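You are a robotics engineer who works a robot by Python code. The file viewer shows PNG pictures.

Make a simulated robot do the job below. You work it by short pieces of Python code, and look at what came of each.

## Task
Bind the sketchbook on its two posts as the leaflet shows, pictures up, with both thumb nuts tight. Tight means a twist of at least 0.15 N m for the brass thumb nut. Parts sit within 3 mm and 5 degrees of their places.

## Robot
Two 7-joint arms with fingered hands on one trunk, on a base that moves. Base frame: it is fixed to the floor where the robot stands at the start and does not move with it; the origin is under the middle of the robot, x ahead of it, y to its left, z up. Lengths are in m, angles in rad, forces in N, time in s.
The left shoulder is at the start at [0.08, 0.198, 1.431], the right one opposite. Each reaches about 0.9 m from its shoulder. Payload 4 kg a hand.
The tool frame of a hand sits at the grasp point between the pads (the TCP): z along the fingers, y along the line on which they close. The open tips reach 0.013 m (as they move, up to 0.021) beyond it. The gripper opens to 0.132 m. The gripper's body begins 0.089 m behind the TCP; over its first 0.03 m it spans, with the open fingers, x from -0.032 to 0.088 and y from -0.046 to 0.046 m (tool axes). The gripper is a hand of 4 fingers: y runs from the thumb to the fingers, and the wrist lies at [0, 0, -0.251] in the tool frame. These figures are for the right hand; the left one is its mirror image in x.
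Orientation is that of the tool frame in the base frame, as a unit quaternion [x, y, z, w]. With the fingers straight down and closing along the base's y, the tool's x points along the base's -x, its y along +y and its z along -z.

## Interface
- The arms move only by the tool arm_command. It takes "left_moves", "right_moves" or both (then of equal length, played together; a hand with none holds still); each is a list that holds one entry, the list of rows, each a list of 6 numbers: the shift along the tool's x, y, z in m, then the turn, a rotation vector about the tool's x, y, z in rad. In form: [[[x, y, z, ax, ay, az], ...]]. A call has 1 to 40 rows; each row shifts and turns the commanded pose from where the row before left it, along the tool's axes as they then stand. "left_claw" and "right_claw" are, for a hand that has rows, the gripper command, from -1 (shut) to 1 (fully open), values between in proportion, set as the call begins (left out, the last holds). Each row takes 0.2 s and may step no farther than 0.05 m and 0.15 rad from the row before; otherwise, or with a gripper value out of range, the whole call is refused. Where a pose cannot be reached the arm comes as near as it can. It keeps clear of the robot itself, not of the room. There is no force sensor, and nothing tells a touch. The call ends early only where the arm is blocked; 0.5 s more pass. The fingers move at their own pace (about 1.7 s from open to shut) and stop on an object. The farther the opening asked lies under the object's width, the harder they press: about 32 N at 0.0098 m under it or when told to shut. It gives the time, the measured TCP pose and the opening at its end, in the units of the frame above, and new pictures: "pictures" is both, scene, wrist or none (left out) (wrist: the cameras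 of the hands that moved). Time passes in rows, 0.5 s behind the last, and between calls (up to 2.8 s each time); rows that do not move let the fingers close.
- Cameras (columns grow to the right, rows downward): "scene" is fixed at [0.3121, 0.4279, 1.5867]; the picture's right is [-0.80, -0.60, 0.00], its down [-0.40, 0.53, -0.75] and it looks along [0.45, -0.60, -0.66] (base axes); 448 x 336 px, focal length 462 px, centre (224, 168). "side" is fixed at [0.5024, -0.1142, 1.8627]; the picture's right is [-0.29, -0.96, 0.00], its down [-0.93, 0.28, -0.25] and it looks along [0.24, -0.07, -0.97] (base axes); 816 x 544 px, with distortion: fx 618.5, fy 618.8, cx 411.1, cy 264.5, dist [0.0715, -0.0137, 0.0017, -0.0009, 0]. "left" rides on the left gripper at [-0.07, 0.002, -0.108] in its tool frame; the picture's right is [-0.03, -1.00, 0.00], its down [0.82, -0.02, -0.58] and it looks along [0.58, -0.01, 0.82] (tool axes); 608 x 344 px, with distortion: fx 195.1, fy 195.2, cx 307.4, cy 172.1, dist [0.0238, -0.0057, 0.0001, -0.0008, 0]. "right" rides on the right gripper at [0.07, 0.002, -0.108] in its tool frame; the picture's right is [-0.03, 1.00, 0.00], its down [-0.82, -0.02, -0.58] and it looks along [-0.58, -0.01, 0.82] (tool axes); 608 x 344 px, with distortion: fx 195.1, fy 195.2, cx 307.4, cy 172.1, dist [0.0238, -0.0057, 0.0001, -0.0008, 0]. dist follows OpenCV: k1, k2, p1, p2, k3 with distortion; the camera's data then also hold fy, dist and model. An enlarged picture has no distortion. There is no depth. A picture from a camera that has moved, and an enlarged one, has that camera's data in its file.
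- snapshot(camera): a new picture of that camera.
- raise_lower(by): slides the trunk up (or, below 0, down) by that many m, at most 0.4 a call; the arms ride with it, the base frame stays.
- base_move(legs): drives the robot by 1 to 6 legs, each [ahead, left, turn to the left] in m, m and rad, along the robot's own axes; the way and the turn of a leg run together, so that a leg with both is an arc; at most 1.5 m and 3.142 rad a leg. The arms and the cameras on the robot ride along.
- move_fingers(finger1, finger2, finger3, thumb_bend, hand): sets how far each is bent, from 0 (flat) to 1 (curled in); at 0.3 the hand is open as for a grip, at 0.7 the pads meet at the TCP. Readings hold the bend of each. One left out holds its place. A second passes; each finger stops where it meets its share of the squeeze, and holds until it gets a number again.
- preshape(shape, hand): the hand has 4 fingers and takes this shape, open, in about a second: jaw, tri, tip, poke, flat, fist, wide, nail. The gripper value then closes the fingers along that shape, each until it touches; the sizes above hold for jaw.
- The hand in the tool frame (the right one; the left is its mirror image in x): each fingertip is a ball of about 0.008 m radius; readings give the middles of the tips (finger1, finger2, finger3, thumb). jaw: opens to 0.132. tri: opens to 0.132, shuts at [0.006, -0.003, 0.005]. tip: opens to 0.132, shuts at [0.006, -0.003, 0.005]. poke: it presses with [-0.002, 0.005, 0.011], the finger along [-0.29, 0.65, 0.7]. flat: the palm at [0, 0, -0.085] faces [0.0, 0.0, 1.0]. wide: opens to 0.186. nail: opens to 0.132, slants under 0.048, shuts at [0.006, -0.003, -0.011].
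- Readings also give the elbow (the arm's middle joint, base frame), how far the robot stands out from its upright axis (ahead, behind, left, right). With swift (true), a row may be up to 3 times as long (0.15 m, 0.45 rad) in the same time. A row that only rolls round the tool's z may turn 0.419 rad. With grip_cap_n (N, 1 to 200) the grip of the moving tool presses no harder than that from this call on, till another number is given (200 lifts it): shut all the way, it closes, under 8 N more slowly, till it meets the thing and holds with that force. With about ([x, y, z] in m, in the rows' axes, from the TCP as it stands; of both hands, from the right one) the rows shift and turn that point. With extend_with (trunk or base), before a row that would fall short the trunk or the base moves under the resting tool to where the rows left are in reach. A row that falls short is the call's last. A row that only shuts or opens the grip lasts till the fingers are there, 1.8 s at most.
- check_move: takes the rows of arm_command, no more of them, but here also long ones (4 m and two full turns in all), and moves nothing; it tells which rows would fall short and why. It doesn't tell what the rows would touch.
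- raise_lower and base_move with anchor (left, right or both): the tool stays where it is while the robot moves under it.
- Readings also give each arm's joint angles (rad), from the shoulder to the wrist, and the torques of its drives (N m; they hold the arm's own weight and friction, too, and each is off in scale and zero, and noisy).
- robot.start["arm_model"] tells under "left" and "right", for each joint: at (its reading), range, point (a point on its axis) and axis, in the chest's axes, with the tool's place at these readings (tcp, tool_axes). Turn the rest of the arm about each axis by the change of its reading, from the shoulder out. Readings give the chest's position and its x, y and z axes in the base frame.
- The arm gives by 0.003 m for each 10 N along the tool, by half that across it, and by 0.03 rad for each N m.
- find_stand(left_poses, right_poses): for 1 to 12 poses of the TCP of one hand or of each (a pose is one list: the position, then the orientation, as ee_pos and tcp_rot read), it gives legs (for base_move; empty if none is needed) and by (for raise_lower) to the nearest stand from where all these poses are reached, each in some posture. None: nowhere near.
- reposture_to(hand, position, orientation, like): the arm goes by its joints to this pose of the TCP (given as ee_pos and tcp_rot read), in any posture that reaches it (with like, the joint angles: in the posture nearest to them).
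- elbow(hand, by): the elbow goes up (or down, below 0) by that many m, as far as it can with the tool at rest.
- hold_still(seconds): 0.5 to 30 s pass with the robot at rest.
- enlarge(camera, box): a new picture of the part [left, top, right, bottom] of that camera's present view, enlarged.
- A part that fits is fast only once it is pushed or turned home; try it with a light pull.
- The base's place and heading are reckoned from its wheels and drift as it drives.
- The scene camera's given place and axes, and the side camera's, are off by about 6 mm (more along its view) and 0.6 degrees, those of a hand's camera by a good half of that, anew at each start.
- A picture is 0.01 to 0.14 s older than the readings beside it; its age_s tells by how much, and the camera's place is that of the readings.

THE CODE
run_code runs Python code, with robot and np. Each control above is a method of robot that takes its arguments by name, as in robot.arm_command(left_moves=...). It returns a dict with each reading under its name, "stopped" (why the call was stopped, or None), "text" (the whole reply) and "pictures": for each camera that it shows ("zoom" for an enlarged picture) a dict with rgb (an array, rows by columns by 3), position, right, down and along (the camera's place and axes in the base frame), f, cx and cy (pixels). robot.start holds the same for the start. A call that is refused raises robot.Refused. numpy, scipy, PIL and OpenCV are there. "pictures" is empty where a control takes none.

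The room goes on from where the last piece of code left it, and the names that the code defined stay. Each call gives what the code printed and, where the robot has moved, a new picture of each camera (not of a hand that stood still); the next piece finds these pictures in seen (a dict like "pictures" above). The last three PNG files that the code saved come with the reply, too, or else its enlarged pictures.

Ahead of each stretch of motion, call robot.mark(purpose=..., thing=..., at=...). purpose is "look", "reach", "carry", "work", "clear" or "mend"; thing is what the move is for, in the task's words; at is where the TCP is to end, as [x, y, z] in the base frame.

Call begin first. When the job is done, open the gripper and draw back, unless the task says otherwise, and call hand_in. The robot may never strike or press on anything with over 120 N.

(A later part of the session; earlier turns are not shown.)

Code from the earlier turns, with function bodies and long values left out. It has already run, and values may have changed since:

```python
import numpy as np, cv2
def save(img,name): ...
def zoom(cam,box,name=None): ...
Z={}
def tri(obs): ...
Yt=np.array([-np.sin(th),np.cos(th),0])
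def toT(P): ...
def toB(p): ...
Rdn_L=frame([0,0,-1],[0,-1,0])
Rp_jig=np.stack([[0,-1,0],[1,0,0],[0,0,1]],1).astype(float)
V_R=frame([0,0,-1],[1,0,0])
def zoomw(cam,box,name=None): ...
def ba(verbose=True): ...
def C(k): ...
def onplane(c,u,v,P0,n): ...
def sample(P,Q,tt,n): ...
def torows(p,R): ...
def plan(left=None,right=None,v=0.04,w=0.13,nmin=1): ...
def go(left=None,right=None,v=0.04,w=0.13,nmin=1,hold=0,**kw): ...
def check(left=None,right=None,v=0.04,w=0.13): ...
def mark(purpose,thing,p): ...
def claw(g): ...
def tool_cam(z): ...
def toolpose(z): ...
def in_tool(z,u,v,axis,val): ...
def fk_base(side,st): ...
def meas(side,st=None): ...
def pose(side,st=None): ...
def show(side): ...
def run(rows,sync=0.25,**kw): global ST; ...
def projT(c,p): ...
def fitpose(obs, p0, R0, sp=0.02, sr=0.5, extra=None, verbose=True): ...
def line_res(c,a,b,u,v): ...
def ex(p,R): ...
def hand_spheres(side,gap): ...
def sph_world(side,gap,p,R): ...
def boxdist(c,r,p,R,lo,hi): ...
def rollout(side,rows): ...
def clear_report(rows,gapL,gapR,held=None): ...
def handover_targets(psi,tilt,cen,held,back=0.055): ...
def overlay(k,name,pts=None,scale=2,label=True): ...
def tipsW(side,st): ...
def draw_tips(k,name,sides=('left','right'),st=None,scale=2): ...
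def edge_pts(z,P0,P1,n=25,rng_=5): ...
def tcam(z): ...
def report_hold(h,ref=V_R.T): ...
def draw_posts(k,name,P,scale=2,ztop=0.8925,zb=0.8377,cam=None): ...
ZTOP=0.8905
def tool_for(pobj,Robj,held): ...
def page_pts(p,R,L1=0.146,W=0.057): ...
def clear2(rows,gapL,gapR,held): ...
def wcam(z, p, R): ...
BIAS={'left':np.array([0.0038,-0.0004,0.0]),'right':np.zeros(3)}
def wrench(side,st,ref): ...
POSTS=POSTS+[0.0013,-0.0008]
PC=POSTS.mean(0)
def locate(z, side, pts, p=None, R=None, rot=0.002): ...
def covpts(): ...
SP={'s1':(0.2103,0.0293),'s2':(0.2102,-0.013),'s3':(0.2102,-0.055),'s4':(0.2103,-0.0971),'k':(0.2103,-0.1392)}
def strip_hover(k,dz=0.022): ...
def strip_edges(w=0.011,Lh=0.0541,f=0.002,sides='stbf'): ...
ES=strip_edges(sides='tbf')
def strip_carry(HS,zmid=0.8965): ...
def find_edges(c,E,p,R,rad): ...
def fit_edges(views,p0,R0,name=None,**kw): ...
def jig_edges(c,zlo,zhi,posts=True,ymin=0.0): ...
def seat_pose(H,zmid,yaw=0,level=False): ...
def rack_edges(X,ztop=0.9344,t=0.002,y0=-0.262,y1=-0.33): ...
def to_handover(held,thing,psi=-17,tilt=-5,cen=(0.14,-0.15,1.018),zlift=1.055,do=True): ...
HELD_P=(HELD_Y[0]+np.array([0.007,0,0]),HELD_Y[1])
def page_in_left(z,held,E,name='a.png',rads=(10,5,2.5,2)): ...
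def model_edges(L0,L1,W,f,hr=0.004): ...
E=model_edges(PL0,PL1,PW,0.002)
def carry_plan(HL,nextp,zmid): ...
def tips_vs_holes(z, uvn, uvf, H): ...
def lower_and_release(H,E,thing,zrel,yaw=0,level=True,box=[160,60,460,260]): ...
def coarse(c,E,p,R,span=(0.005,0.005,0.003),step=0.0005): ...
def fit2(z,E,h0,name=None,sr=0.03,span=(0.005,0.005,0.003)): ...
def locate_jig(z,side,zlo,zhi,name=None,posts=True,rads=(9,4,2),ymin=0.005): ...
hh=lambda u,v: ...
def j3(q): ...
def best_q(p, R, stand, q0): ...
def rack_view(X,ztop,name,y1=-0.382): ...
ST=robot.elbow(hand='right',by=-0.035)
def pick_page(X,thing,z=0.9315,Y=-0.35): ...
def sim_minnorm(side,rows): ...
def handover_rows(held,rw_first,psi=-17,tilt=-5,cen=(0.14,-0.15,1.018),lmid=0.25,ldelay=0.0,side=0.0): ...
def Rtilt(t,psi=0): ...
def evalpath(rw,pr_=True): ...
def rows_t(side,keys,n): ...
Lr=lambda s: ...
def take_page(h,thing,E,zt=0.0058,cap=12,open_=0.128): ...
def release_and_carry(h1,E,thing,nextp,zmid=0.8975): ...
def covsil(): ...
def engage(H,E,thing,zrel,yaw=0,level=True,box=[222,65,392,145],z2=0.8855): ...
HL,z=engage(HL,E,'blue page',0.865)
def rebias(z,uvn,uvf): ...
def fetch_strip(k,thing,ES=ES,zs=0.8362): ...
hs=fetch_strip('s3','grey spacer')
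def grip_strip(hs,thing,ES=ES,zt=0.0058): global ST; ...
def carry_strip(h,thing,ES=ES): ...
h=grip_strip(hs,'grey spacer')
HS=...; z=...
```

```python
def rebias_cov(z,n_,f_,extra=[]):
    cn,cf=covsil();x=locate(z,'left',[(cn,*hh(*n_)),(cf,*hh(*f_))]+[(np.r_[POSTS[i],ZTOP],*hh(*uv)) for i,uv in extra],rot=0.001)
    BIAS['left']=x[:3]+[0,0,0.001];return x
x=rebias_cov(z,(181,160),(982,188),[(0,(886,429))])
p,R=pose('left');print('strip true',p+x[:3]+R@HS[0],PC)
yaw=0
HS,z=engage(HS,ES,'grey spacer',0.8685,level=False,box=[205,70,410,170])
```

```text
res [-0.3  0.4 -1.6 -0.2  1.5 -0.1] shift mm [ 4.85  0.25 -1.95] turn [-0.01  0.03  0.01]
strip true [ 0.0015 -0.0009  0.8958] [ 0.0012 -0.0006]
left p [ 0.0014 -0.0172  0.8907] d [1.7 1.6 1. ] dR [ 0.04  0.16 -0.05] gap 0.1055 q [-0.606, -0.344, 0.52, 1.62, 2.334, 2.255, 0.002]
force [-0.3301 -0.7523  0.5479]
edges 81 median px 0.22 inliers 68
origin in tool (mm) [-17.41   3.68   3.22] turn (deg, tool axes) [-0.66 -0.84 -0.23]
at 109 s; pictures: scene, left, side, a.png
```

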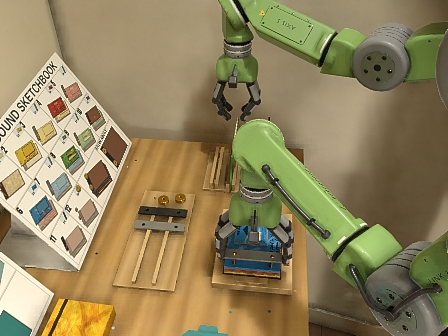

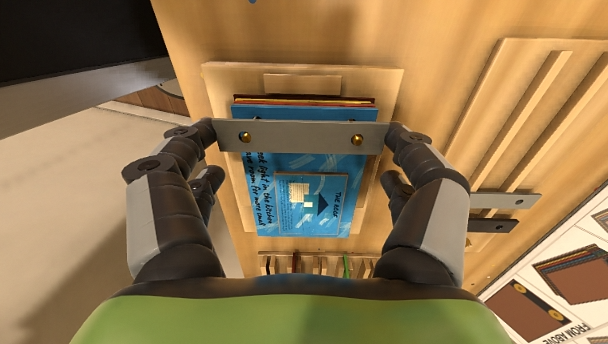

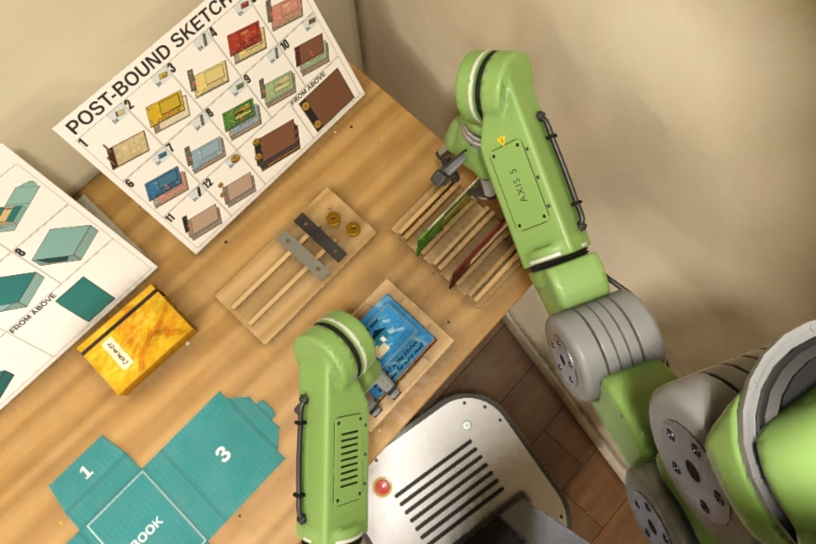

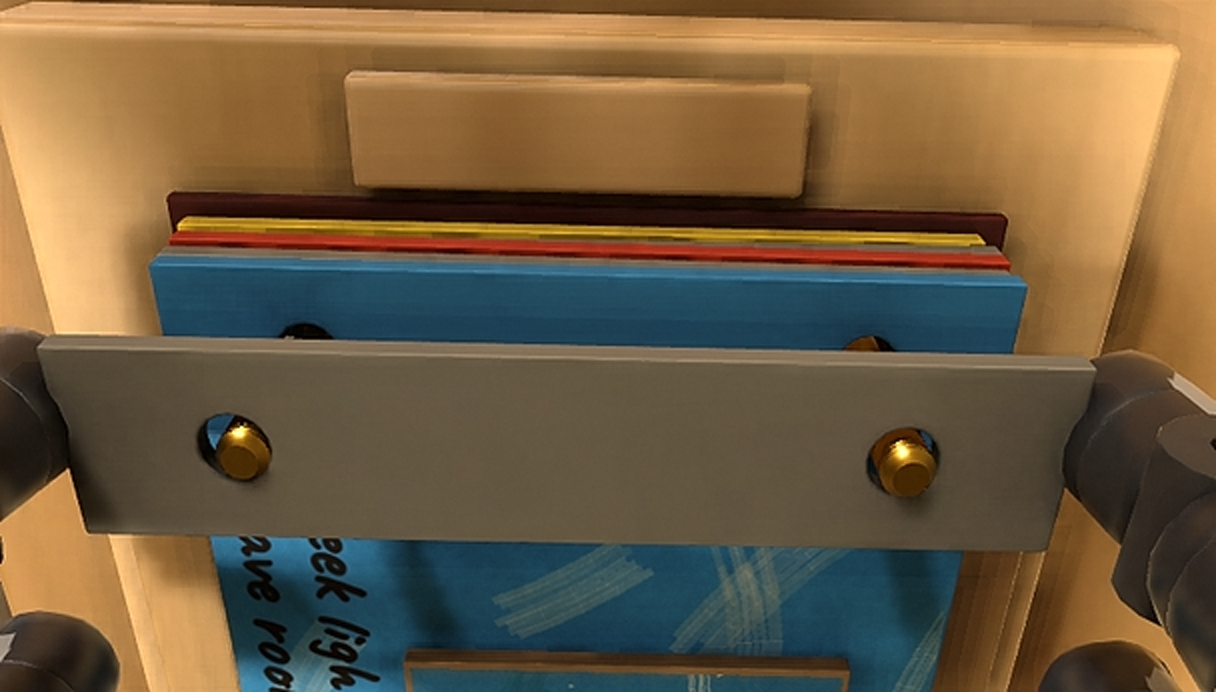

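```python
tips_vs_holes(z,hh(240,462),hh(909,480),HS);rebias(z,hh(240,462),hh(909,480))
Z['L32']=lower_and_release(HS,ES,'grey spacer',0.869,level=False,box=[205,70,410,190])
z,c=rack_view([0.0657,-0.012],[0.9344,0.9415],'c.png')
```

```text
tops in object frame (eL,eW,n) mm [  1.4 -35.4   2.6] [ 1.5 36.6  3.5]
res [-0.   1.2  0.  -1.2] shift mm [4.33 2.27 1.11] turn [-0.    0.01  0.02]
left p [ 0.0011 -0.0196  0.8707] d [ 0.6  0.7 -0.4] dR [ 0.04  0.16 -0.33] gap 0.1055 q [-0.609, -0.312, 0.464, 1.588, 2.388, 2.166, 0.061]
force [-1.6963  1.9054  2.5655]
edges 78 median px 0.20 inliers 60
origin in tool (mm) [-17.94   3.75   3.21] turn (deg, tool axes) [-0.4  -0.45 -0.54]
left p [ 0.0008 -0.0196  0.8708] d [ 0.4  0.8 -0.3] dR [ 0.04  0.16 -0.33] gap 0.1275 q [-0.609, -0.312, 0.464, 1.59, 2.389, 2.166, 0.061]
at 112 s; pictures: scene, left, side, b.png, a.png, c.png
```

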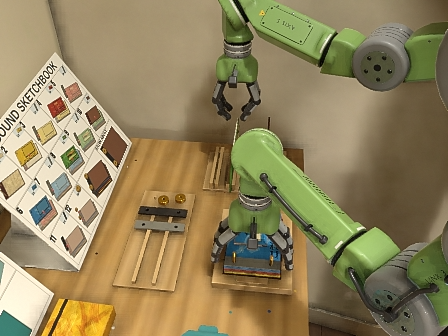

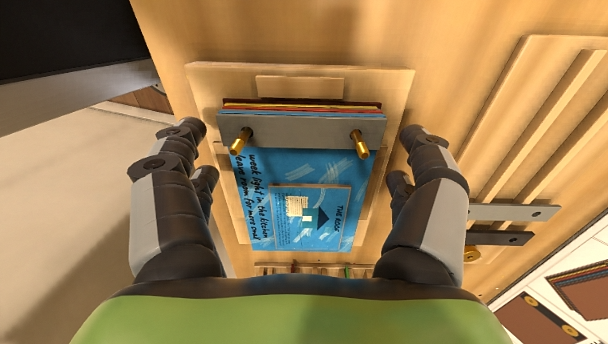

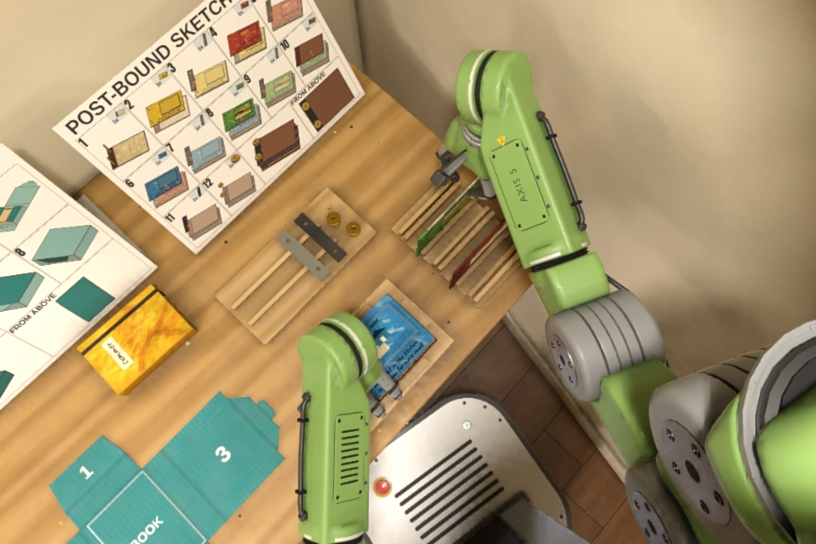

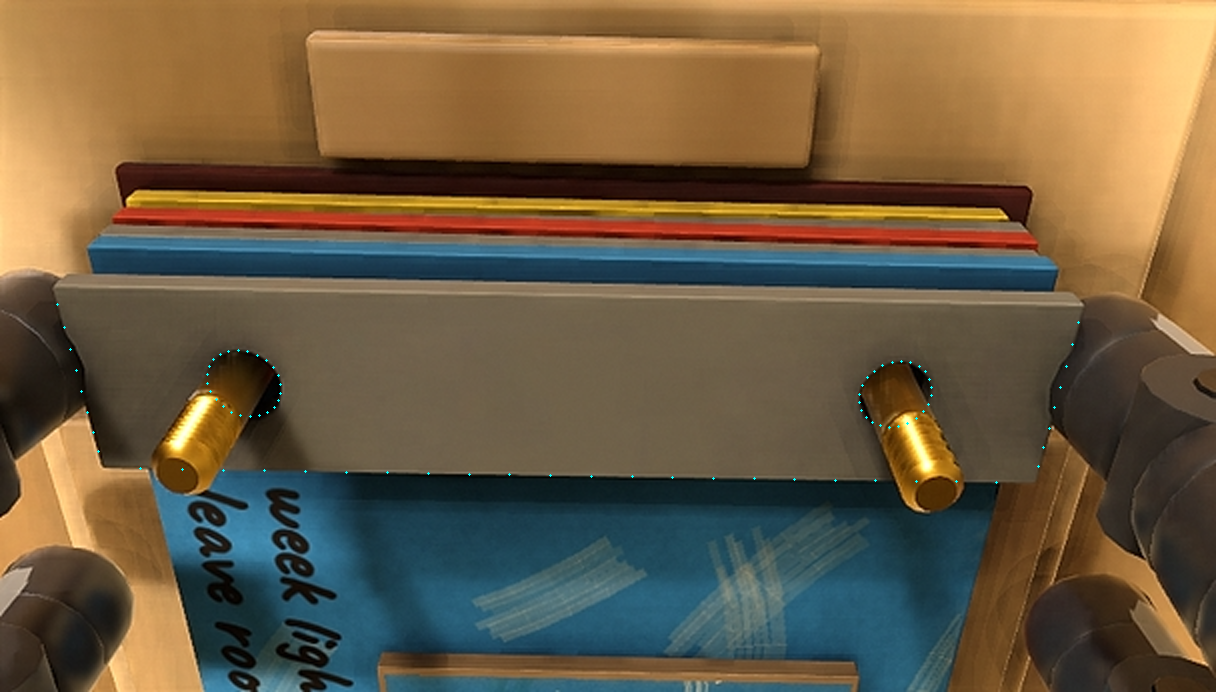

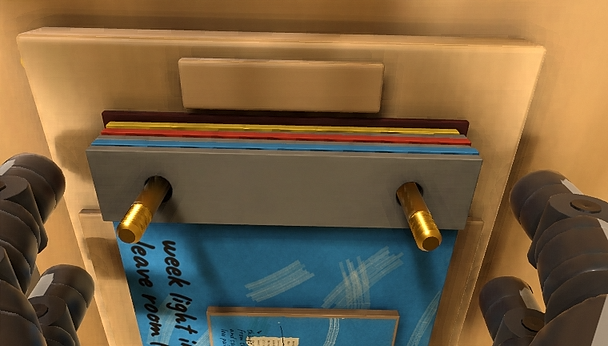

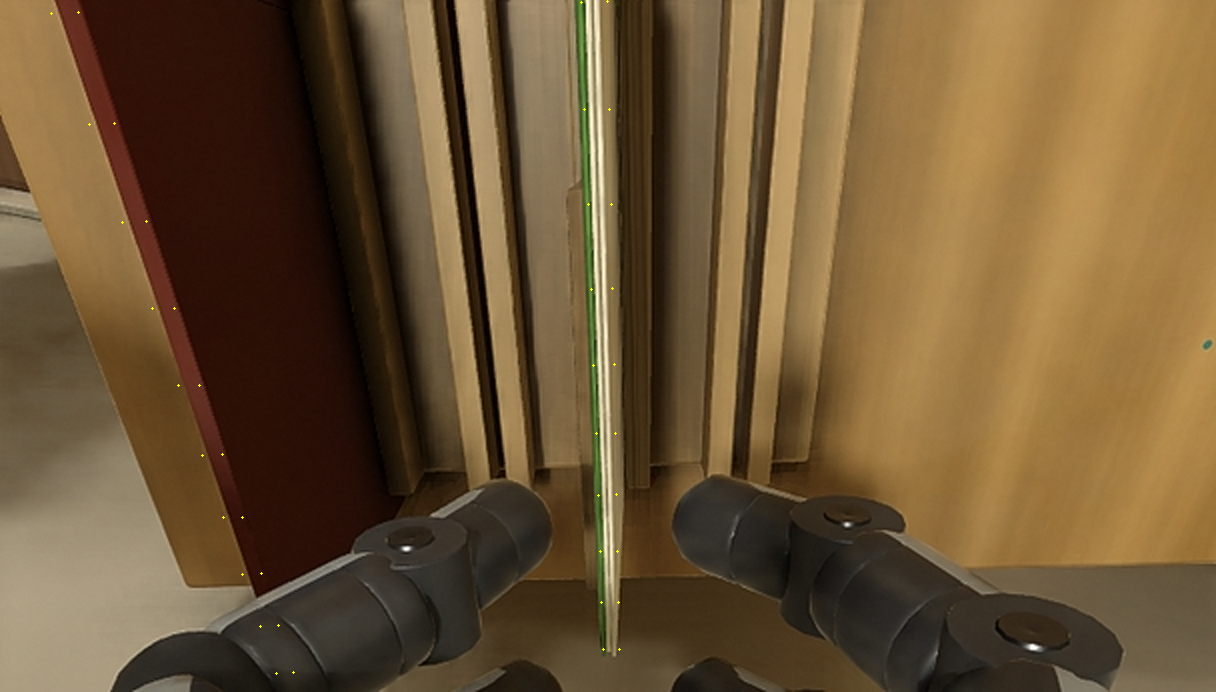

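```python
rebias(Z['L32'],(127,235),(431,243))
Z['R33']=pick_page(0.0653,'green page',z=0.9307)
a=Z['R19']['rgb'][160:346,230:400];b=Z['R33']['rgb'][160:346,230:400]
save(cv2.resize(np.hstack([a,b]),None,fx=2.4,fy=2.4,interpolation=cv2.INTER_CUBIC),'a.png')
to_handover(HELD_P,'green page',do=False)
```

```text
res [-0.   0.5  0.  -0.5] shift mm [ 4.59  1.38 -0.76] turn [-0.    0.    0.01]
left p [ 0.0036 -0.0222  0.9253] d [3.2 2.2 0.3] dR [-0.01  0.26 -0.05] gap 0.1309 q [-0.614, -0.361, 0.62, 1.628, 2.227, 2.412, -0.087]
right p [ 0.0663 -0.3489  0.9322] d [1.  1.1 1.5] dR [ 0.31 -0.08 -0.14] gap 0.0132 q [0.239, -0.328, 1.182, 0.833, 2.44, 2.08, 1.984]
right p [ 0.0652 -0.3499  0.9316] d [-0.3 -0.   0.7] dR [ 0.04  0.33 -0.28] gap 0.0024 q [0.236, -0.325, 1.183, 0.827, 2.429, 2.086, 1.983]
[[0.0181, 0.0072, 0.0038], [-0.018, 0.0075, 0.005], [-0.0184, -0.0072, 0.0041], [0.018, -0.0055, 0.0033]]
hand-hand 0.035  left-page 0.028  left-rack 0.089  left lowest 0.911 right-wall 0.057
hand-hand 0.035 left-rack 0.089 right-rack -0.009 right-wall 0.057
 posts [0.046 0.049 0.052 0.055 0.059 0.064 0.066 0.07  0.074 0.076 0.078 0.078 0.077 0.076] 0.035440815592970895
15 every row is in reach
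left fingertips at the last pose, as now bent (base frame): [[0.733, -0.067, 0.94], [0.741, -0.102
at 114 s; pictures: scene, right, left, side, a.png
```

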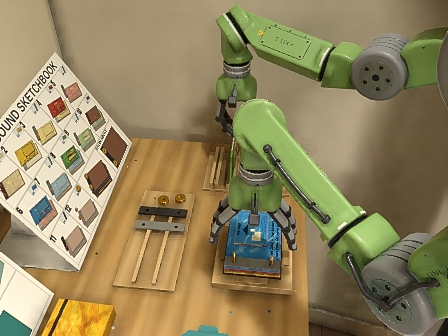

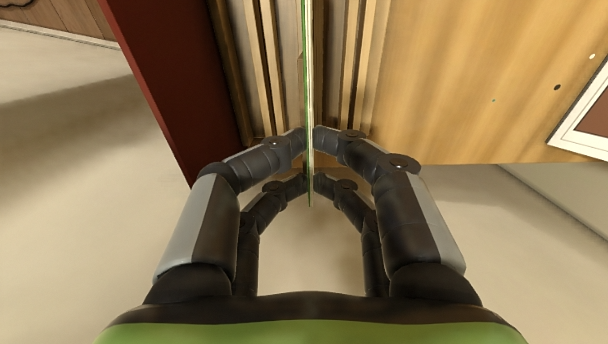

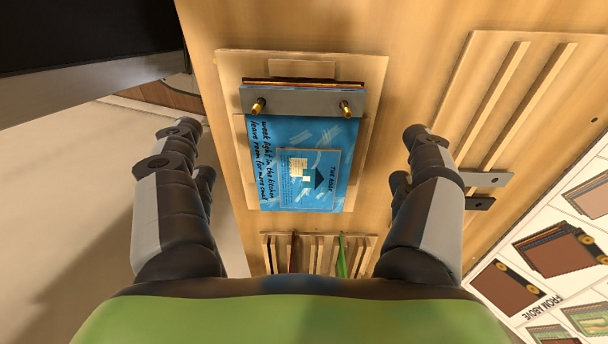

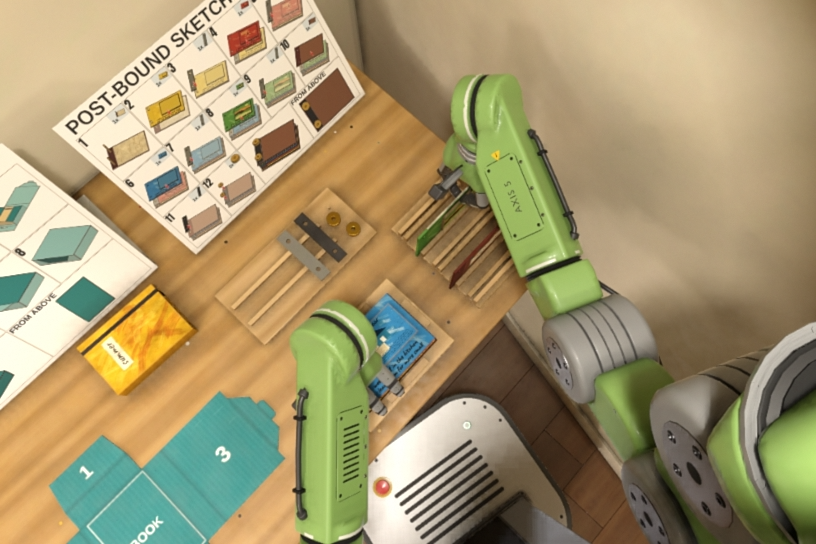

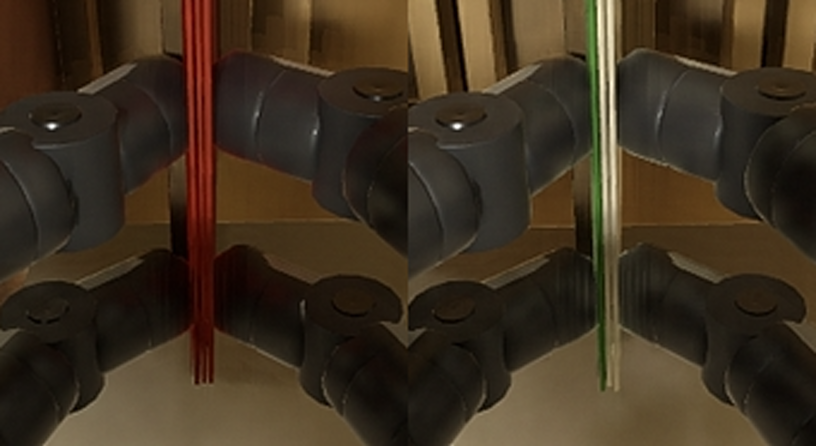

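```python
if to_handover(HELD_P,'green page') and not ST['stopped']:
    z=zoomw('left',[232,62,392,220]);p,R=pose('right');pl,Rl=pose('left')
    h=fit2(z,E,(Rl.T@(p+R@HELD_P[0]-pl),Rl.T@R@HELD_P[1]),name='b.png',sr=0.1,span=(0.008,0.008,0.006))
```

```text
hand-hand 0.035  left-page 0.028  left-rack 0.089  left lowest 0.911 right-wall 0.057
hand-hand 0.035 left-rack 0.089 right-rack -0.009 right-wall 0.057
 posts [0.046 0.049 0.052 0.055 0.059 0.064 0.066 0.07  0.074 0.076 0.078 0.078 0.077 0.076] 0.035440815592970895
15 every row is in reach
left fingertips at the last pose, as now bent (base frame): [[0.733, -0.067, 0.94], [0.741, -0.102
left p [ 0.0883 -0.1074  1.0122] d [-0.1  0.2 -0.4] dR [ 0.25  0.12 -0.24] gap 0.1309 q [-1.115, -0.267, 0.099, 1.522, 0.995, 1.257, 1.517]
right p [ 0.1235 -0.1945  1.0696] d [0.3 2.2 2. ] dR [-0.26  0.13 -0.03] gap 0.0024 q [-0.141, -0.054, 1.47, 0.442, 1.957, 2.784, 2.136]
edges 124 median px 0.27 inliers 87
origin in tool (mm) [-36.06  -1.51  64.29] turn (deg, tool axes) [ 0.83  0.18 -0.15]
at 118 s; pictures: scene, right, left, side, b.png
```

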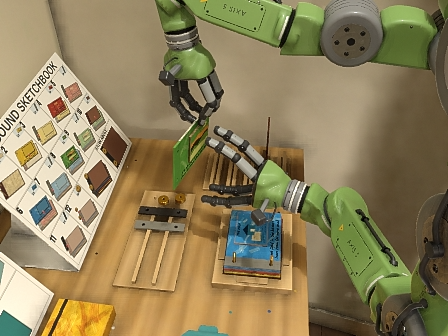

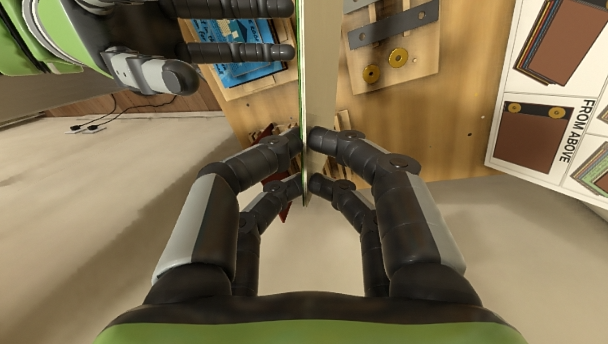

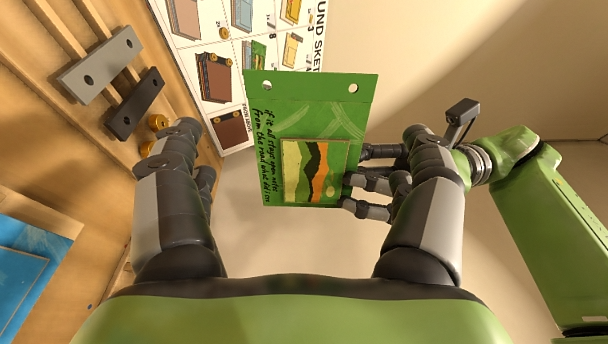

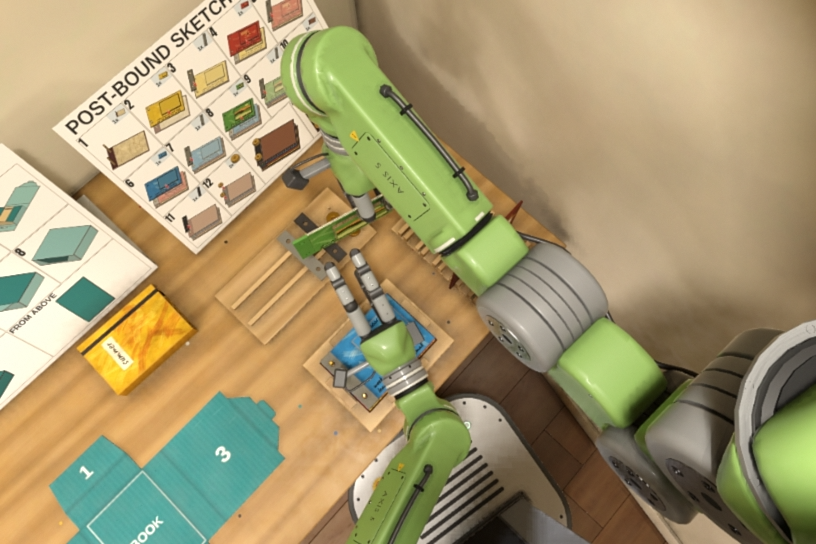

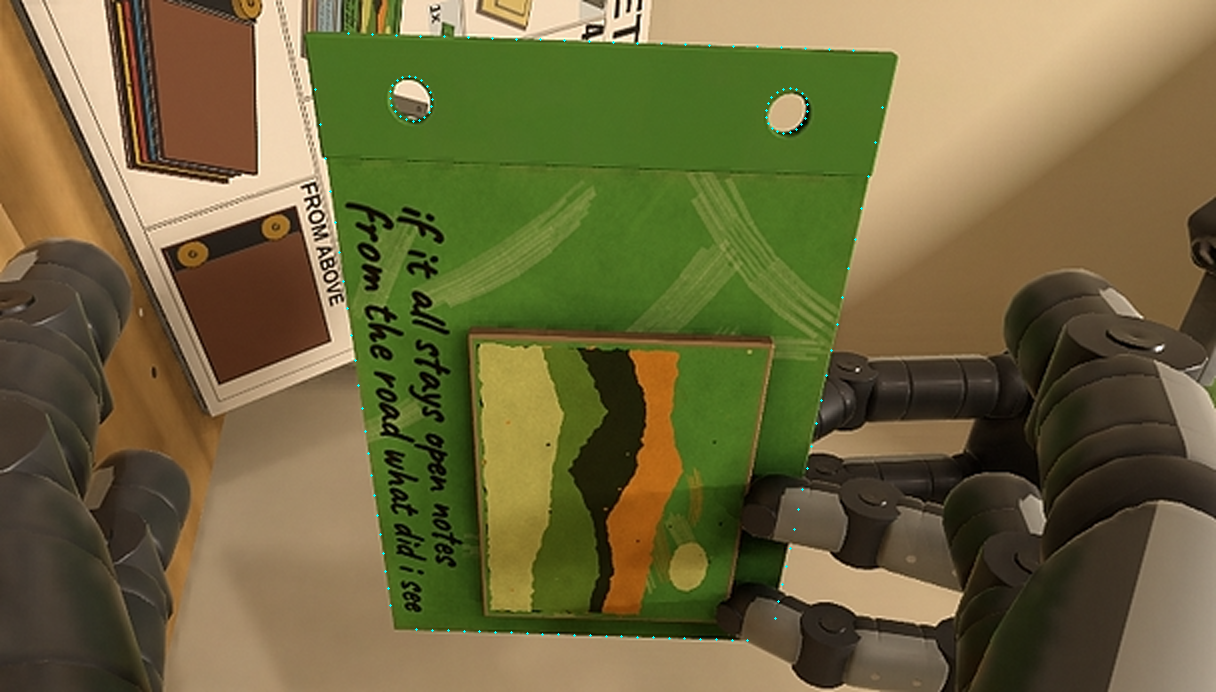

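```python
h1,ok=take_page(h,'green page',E,zt=0.0052,cap=14)
if ok:
    HL,ok=release_and_carry(h1,E,'green page',[-0.0115,-0.35,0.985])
if ok:
    z=zoomw('left',[222,65,392,145]);save(cv2.resize(z['rgb'],None,fx=2,fy=2,interpolation=cv2.INTER_CUBIC),'a.png')
```

```text
hand-hand 0.020  left-page 0.007  left-rack 0.080  left lowest 0.930 right-wall 0.217
left p [ 0.1445 -0.1236  1.0197] d [-0.4 -0.4  0.5] dR [0.18 0.1  0.16] gap 0.1276 q [-0.937, -0.175, 0.105, 1.452, 1.004, 1.051, 1.616]
edges 120 median px 0.19 inliers 80
origin in tool (mm) [-34.64   2.22   4.74] turn (deg, tool axes) [ 0.06  0.1  -0.01]
left p [ 0.1447 -0.1236  1.0197] d [-0.2 -0.4  0.5] dR [0.18 0.1  0.16] gap 0.1057 q [-0.937, -0.173, 0.105, 1.452, 1.004, 1.049, 1.616]
[[-0.0174, 0.0592, 0.0053], [0.0183, 0.0585, 0.0061], [0.018, -0.0598, 0.0048], [-0.0177, -0.0599, 0.0061]]
edges 113 median px 0.17 inliers 76
origin in tool (mm) [-34.71   1.8    3.67] turn (deg, tool axes) [-0.55 -0.15  0.21]
right p [ 0.1237 -0.195   1.0696] d [0.5 1.4 1.7] dR [-0.18  0.   -0.03] gap 0.0195 q [-0.14, -0.054, 1.47, 0.443, 1.958, 2.784, 2.136]
edges 116 median px 0.23 inliers 79
origin in tool (mm) [-34.77   2.29   3.71] turn (deg, tool axes) [-0.89  1.09  0.11]
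0.1035
hand-hand 0.021 left-rack 0.013 right-rack 0.028 right-wall 0.041
 right-page [0.003 0.003 0.003 0.004 0.007 0.009 0.01  0.01  0.011 0.014 0.018 0.024 0.03  0.037 0.044 0.052] 0.0029394291626069404
 posts [0.044 0.045 0.045 0.046 0.047 0.048 0.045 0.041 0.034 0.027 0.021 0.013 0.01  0.007] 0.007183407080470532
every row is in reach
left fin
left p [-0.0011 -0.0355  0.9017] d [-0.   1.4  0.4] dR [-0.12  0.12 -0.16] gap 0.1035 q [-0.668, -0.337, 0.606, 1.559, 2.265, 2.318, 0.026]
right p [-0.0104 -0.3496  0.9851] d [1.1 0.4 0.1] dR [0.1  0.06 0.11] gap 0.0202 q [0.344, -0.693, 1.428, 1.094, 2.293, 2.314, 1.733]
edges 124 median px 0.36 inliers 90
origin in tool (mm) [-35.14   2.13   3.17] turn (deg, tool axes) [-1.17  0.79  0.24]
at 127 s; pictures: scene, right, left, side, c.png, b.png, a.png
```

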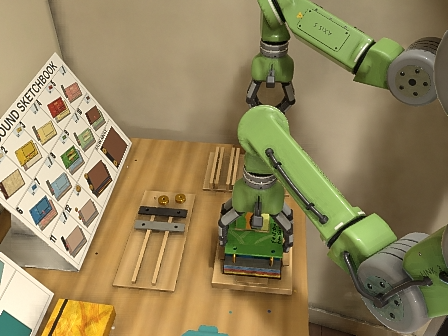

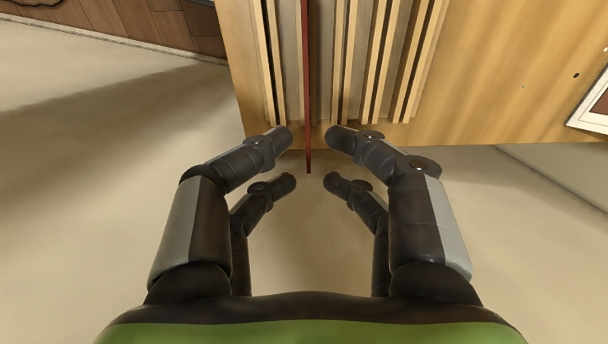

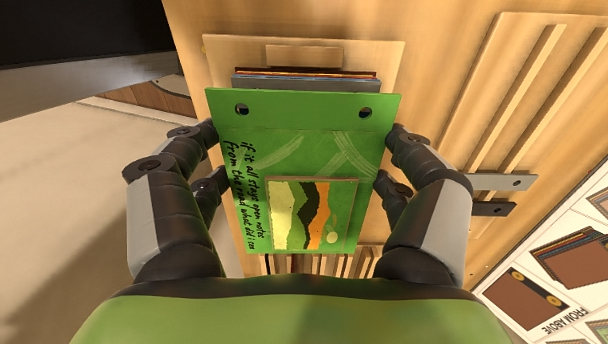

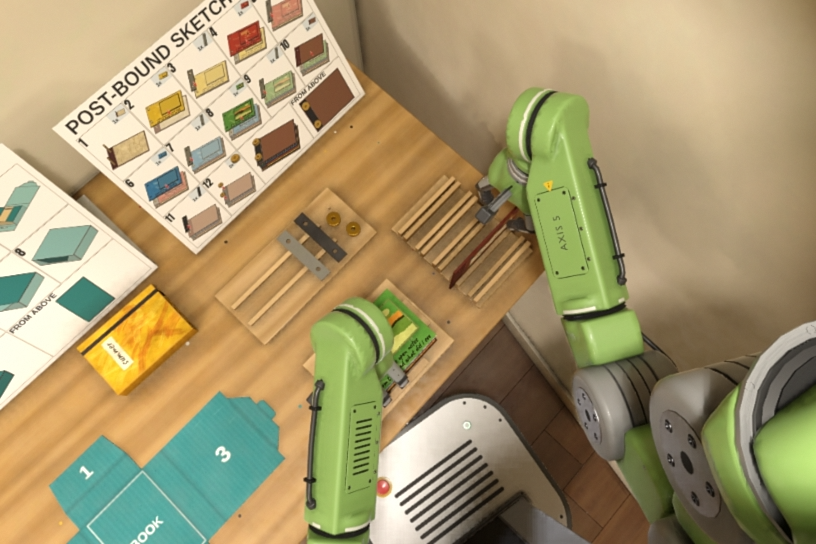

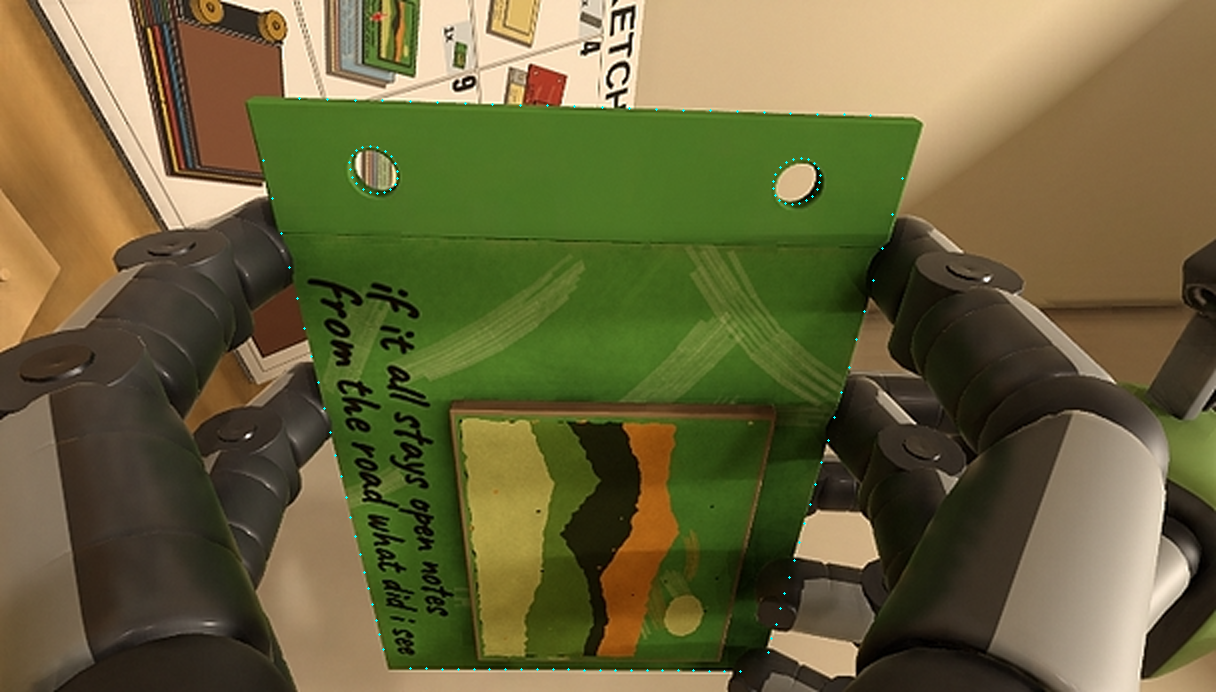

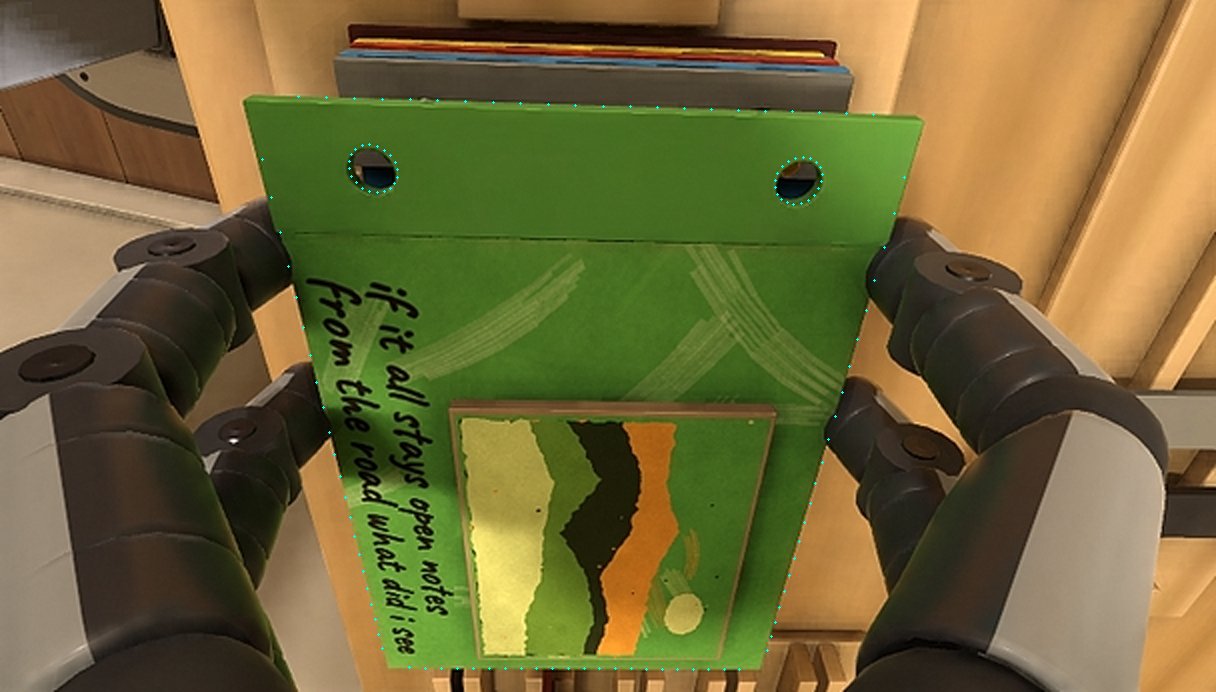

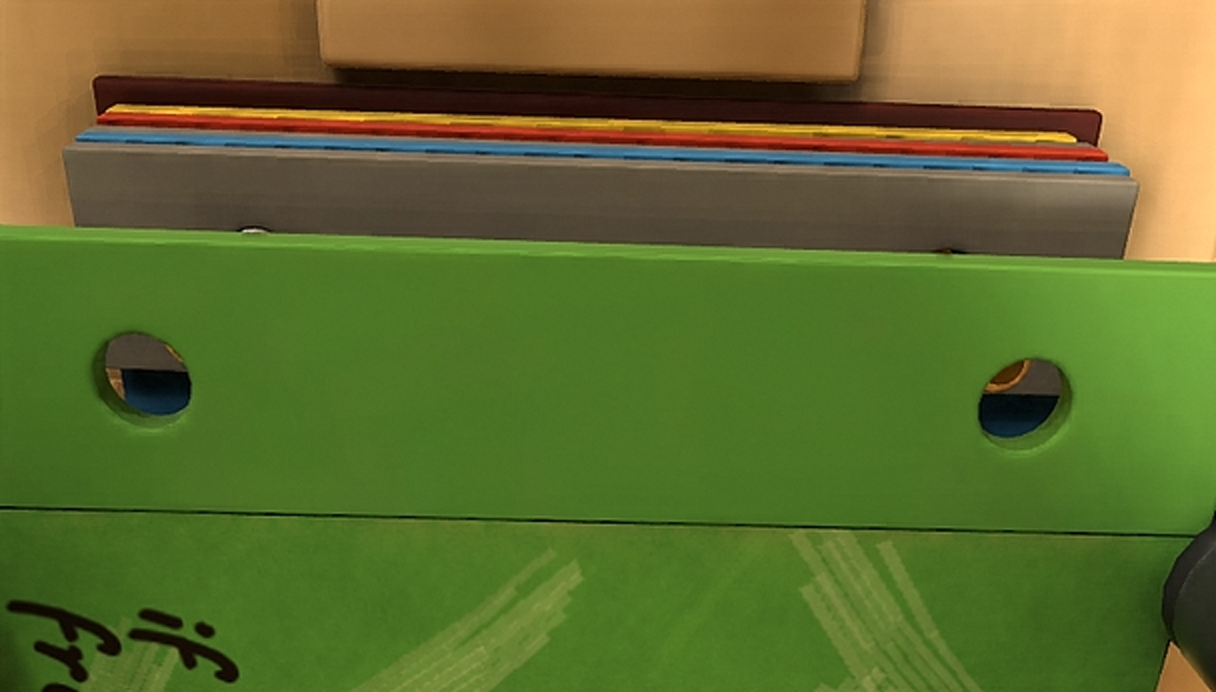

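```python
x=rebias_cov(z,(93,77),(1103,112),[(0,(1003,364))])
p,R=pose('left');print('page true',p+x[:3]+R@HL[0],PC)
HL,z=engage(HL,E,'green page',0.873)
```

```text
res [-0.3  0.2 -2.8  0.1  2.4 -0.2] shift mm [ 3.43  0.95 -0.82] turn [-0.01  0.05  0.01]
page true [ 0.0001 -0.0007  0.898 ] [ 0.0012 -0.0006]
left p [ 0.002  -0.0363  0.8873] d [ 2.   0.5 -0.7] dR [-0.21 -0.08 -0.13] gap 0.1035 q [-0.667, -0.318, 0.555, 1.553, 2.318, 2.236, 0.08]
force [-2.2944  2.6488  3.9629]
edges 125 median px 0.34 inliers 94
origin in tool (mm) [-35.11   2.14   3.09] turn (deg, tool axes) [-1.16  0.74  0.24]
at 129 s; pictures: scene, left, side, a.png
```

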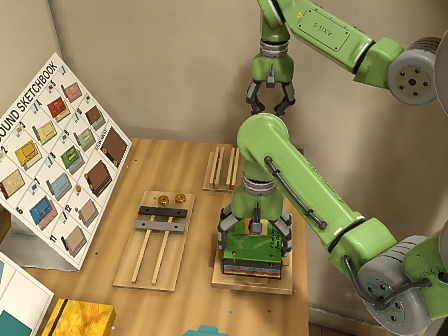

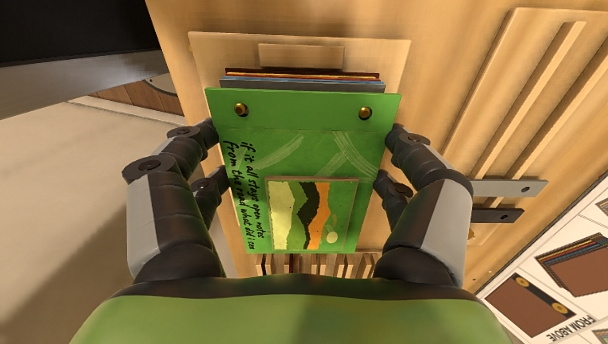

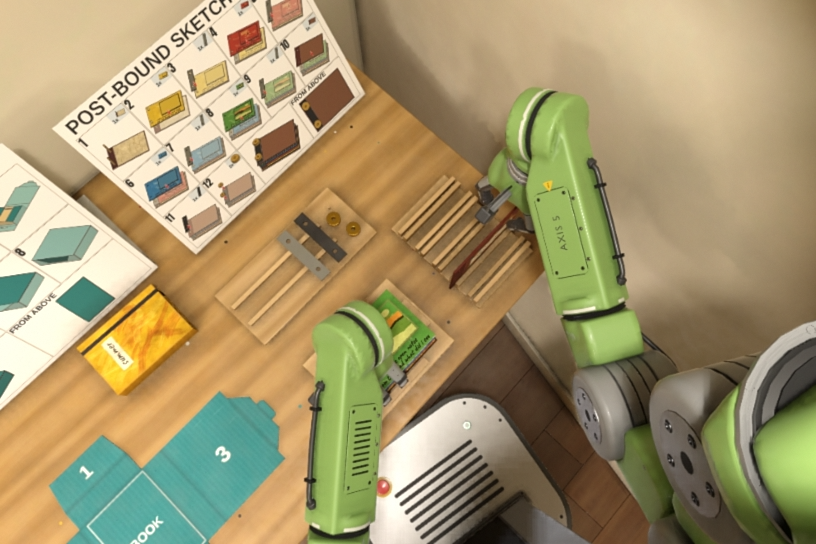

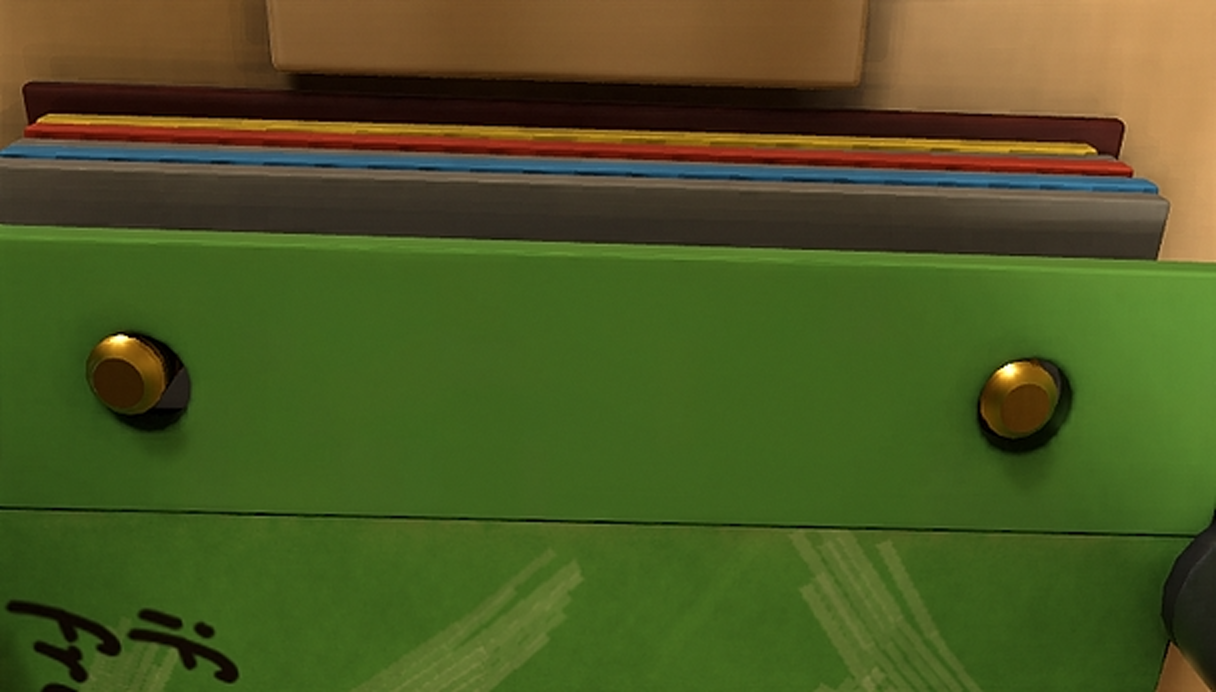

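```python
tips_vs_holes(z,hh(119,382),hh(1026,408),HL);rebias(z,hh(119,382),hh(1026,408))
Z['L36']=lower_and_release(HL,E,'green page',0.8725)
Z['Sc36']=zoom('scene',[218,238,292,294],'c.png');Z['Sc36']['cam']='scene'
```

```text
tops in object frame (eL,eW,n) mm [ -0.4 -37.1   5.2] [-0.8 34.9  6.7]
res [-0.   0.4  0.  -0.5] shift mm [ 4.3   0.45 -0.73] turn [-0.    0.    0.01]
left p [-0.0003 -0.0341  0.8762] d [0.7 2.1 0.3] dR [-0.01  0.12 -0.29] gap 0.1035 q [-0.668, -0.312, 0.524, 1.546, 2.347, 2.187, 0.112]
force [ 0.0003 -0.9278 -1.1311]
edges 123 median px 0.27 inliers 81
origin in tool (mm) [-35.19   2.11   2.91] turn (deg, tool axes) [-1.14  0.77  0.16]
left p [-0.0004 -0.034   0.8759] d [ 0.5  2.2 -0. ] dR [-0.05 -0.03 -0.13] gap 0.1295 q [-0.668, -0.312, 0.524, 1.548, 2.351, 2.183, 0.113]
at 131 s; pictures: scene, left, side, b.png, a.png, c.png
```

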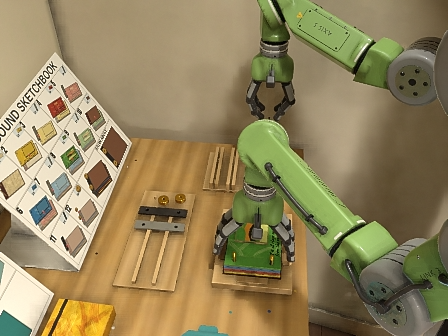

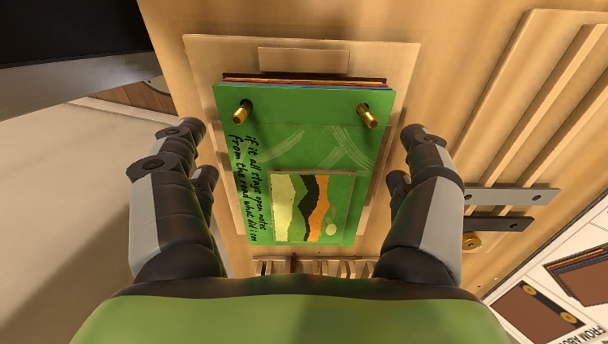

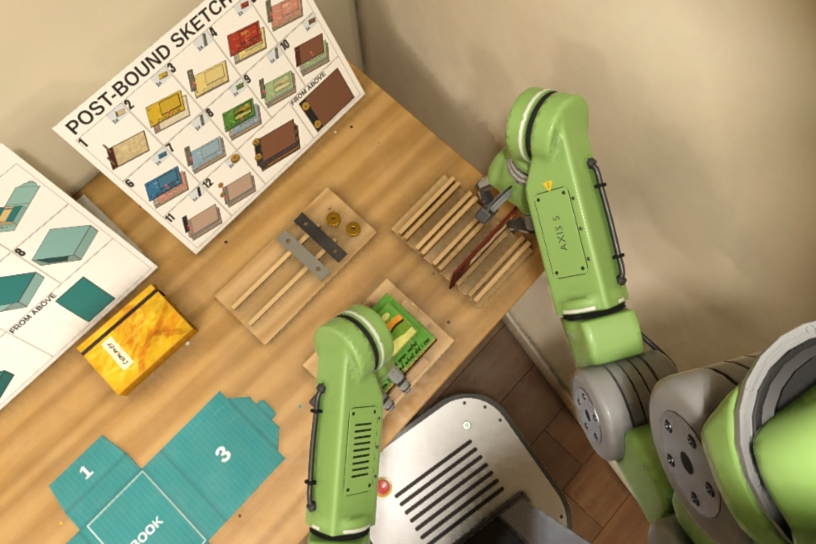

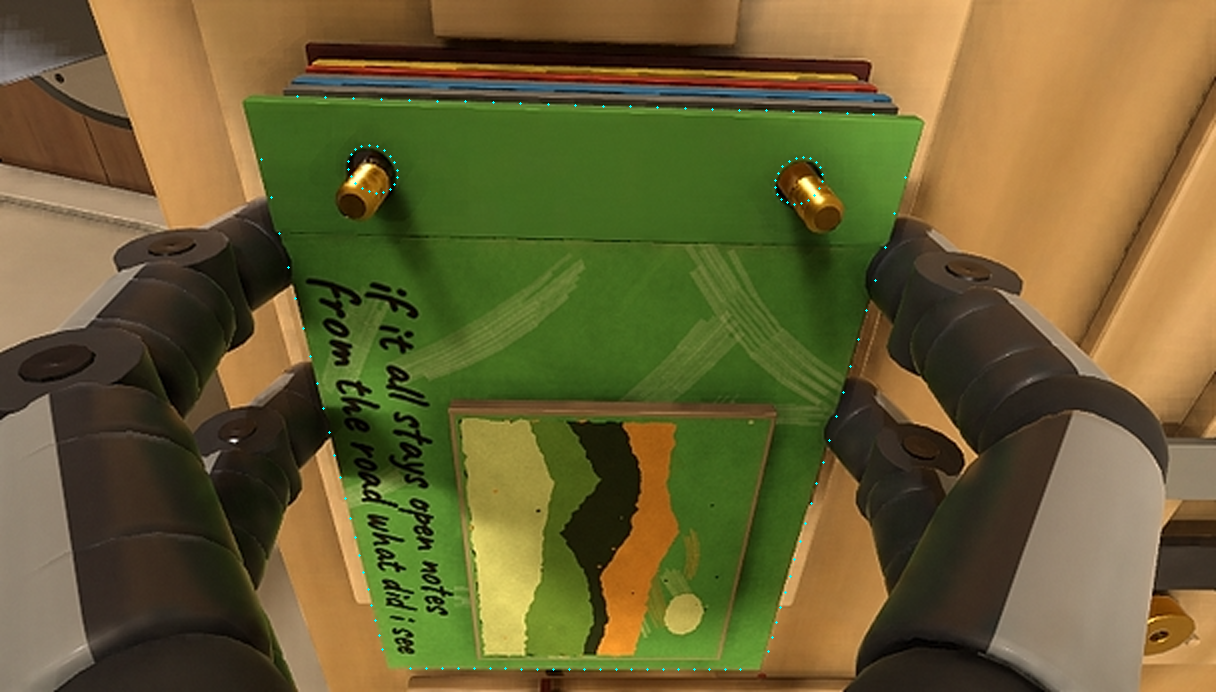

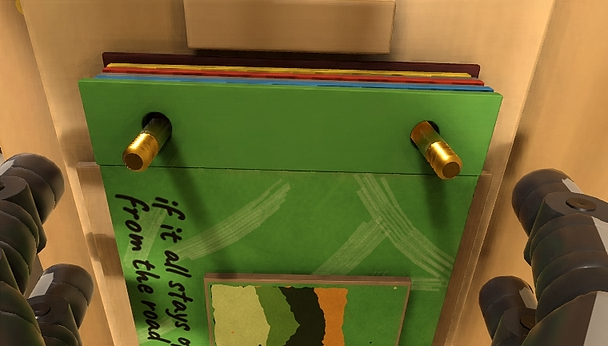

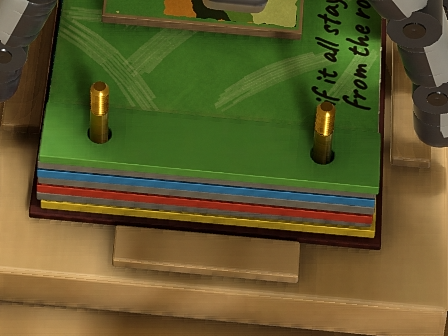

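```python
rebias(Z['L36'],(133,161),(451,170))
c=C('Sc36');print('green top z',[toT(onplane(c,*uv,toB([0,PC[1]+0.0103,0]),Yt)) for uv in[(39,156),(379,187)]])
hs=fetch_strip('s4','grey spacer')
```

```text
res [-0.   0.5  0.  -0.5] shift mm [ 3.52  1.42 -0.43] turn [-0.    0.    0.01]
green top z [array([0.0557, 0.0096, 0.8647]), array([-0.0536,  0.0097,  0.8644])]
hand-hand 0.143 left-rack 0.085 right-rack 0.028 right-wall 0.041
 posts [0.034 0.04  0.047 0.053 0.06  0.069 0.078 0.088 0.099 0.11  0.118 0.125 0.125 0.125] 0.020557472978585678
left p [ 0.2061 -0.1175  0.8649] d [-0.7 -1.   0.8] dR [0.14 0.21 0.11] gap 0.1261 q [-0.456, 0.592, 0.147, 0.735, 2.59, 1.775, 0.12]
edges 86 median px 0.25 inliers 77
origin in tool (mm) [-21.36   0.91  27.23] turn (deg, tool axes) [-0.01 -0.67 -0.24]
at 134 s; pictures: scene, left, side, b.png
```

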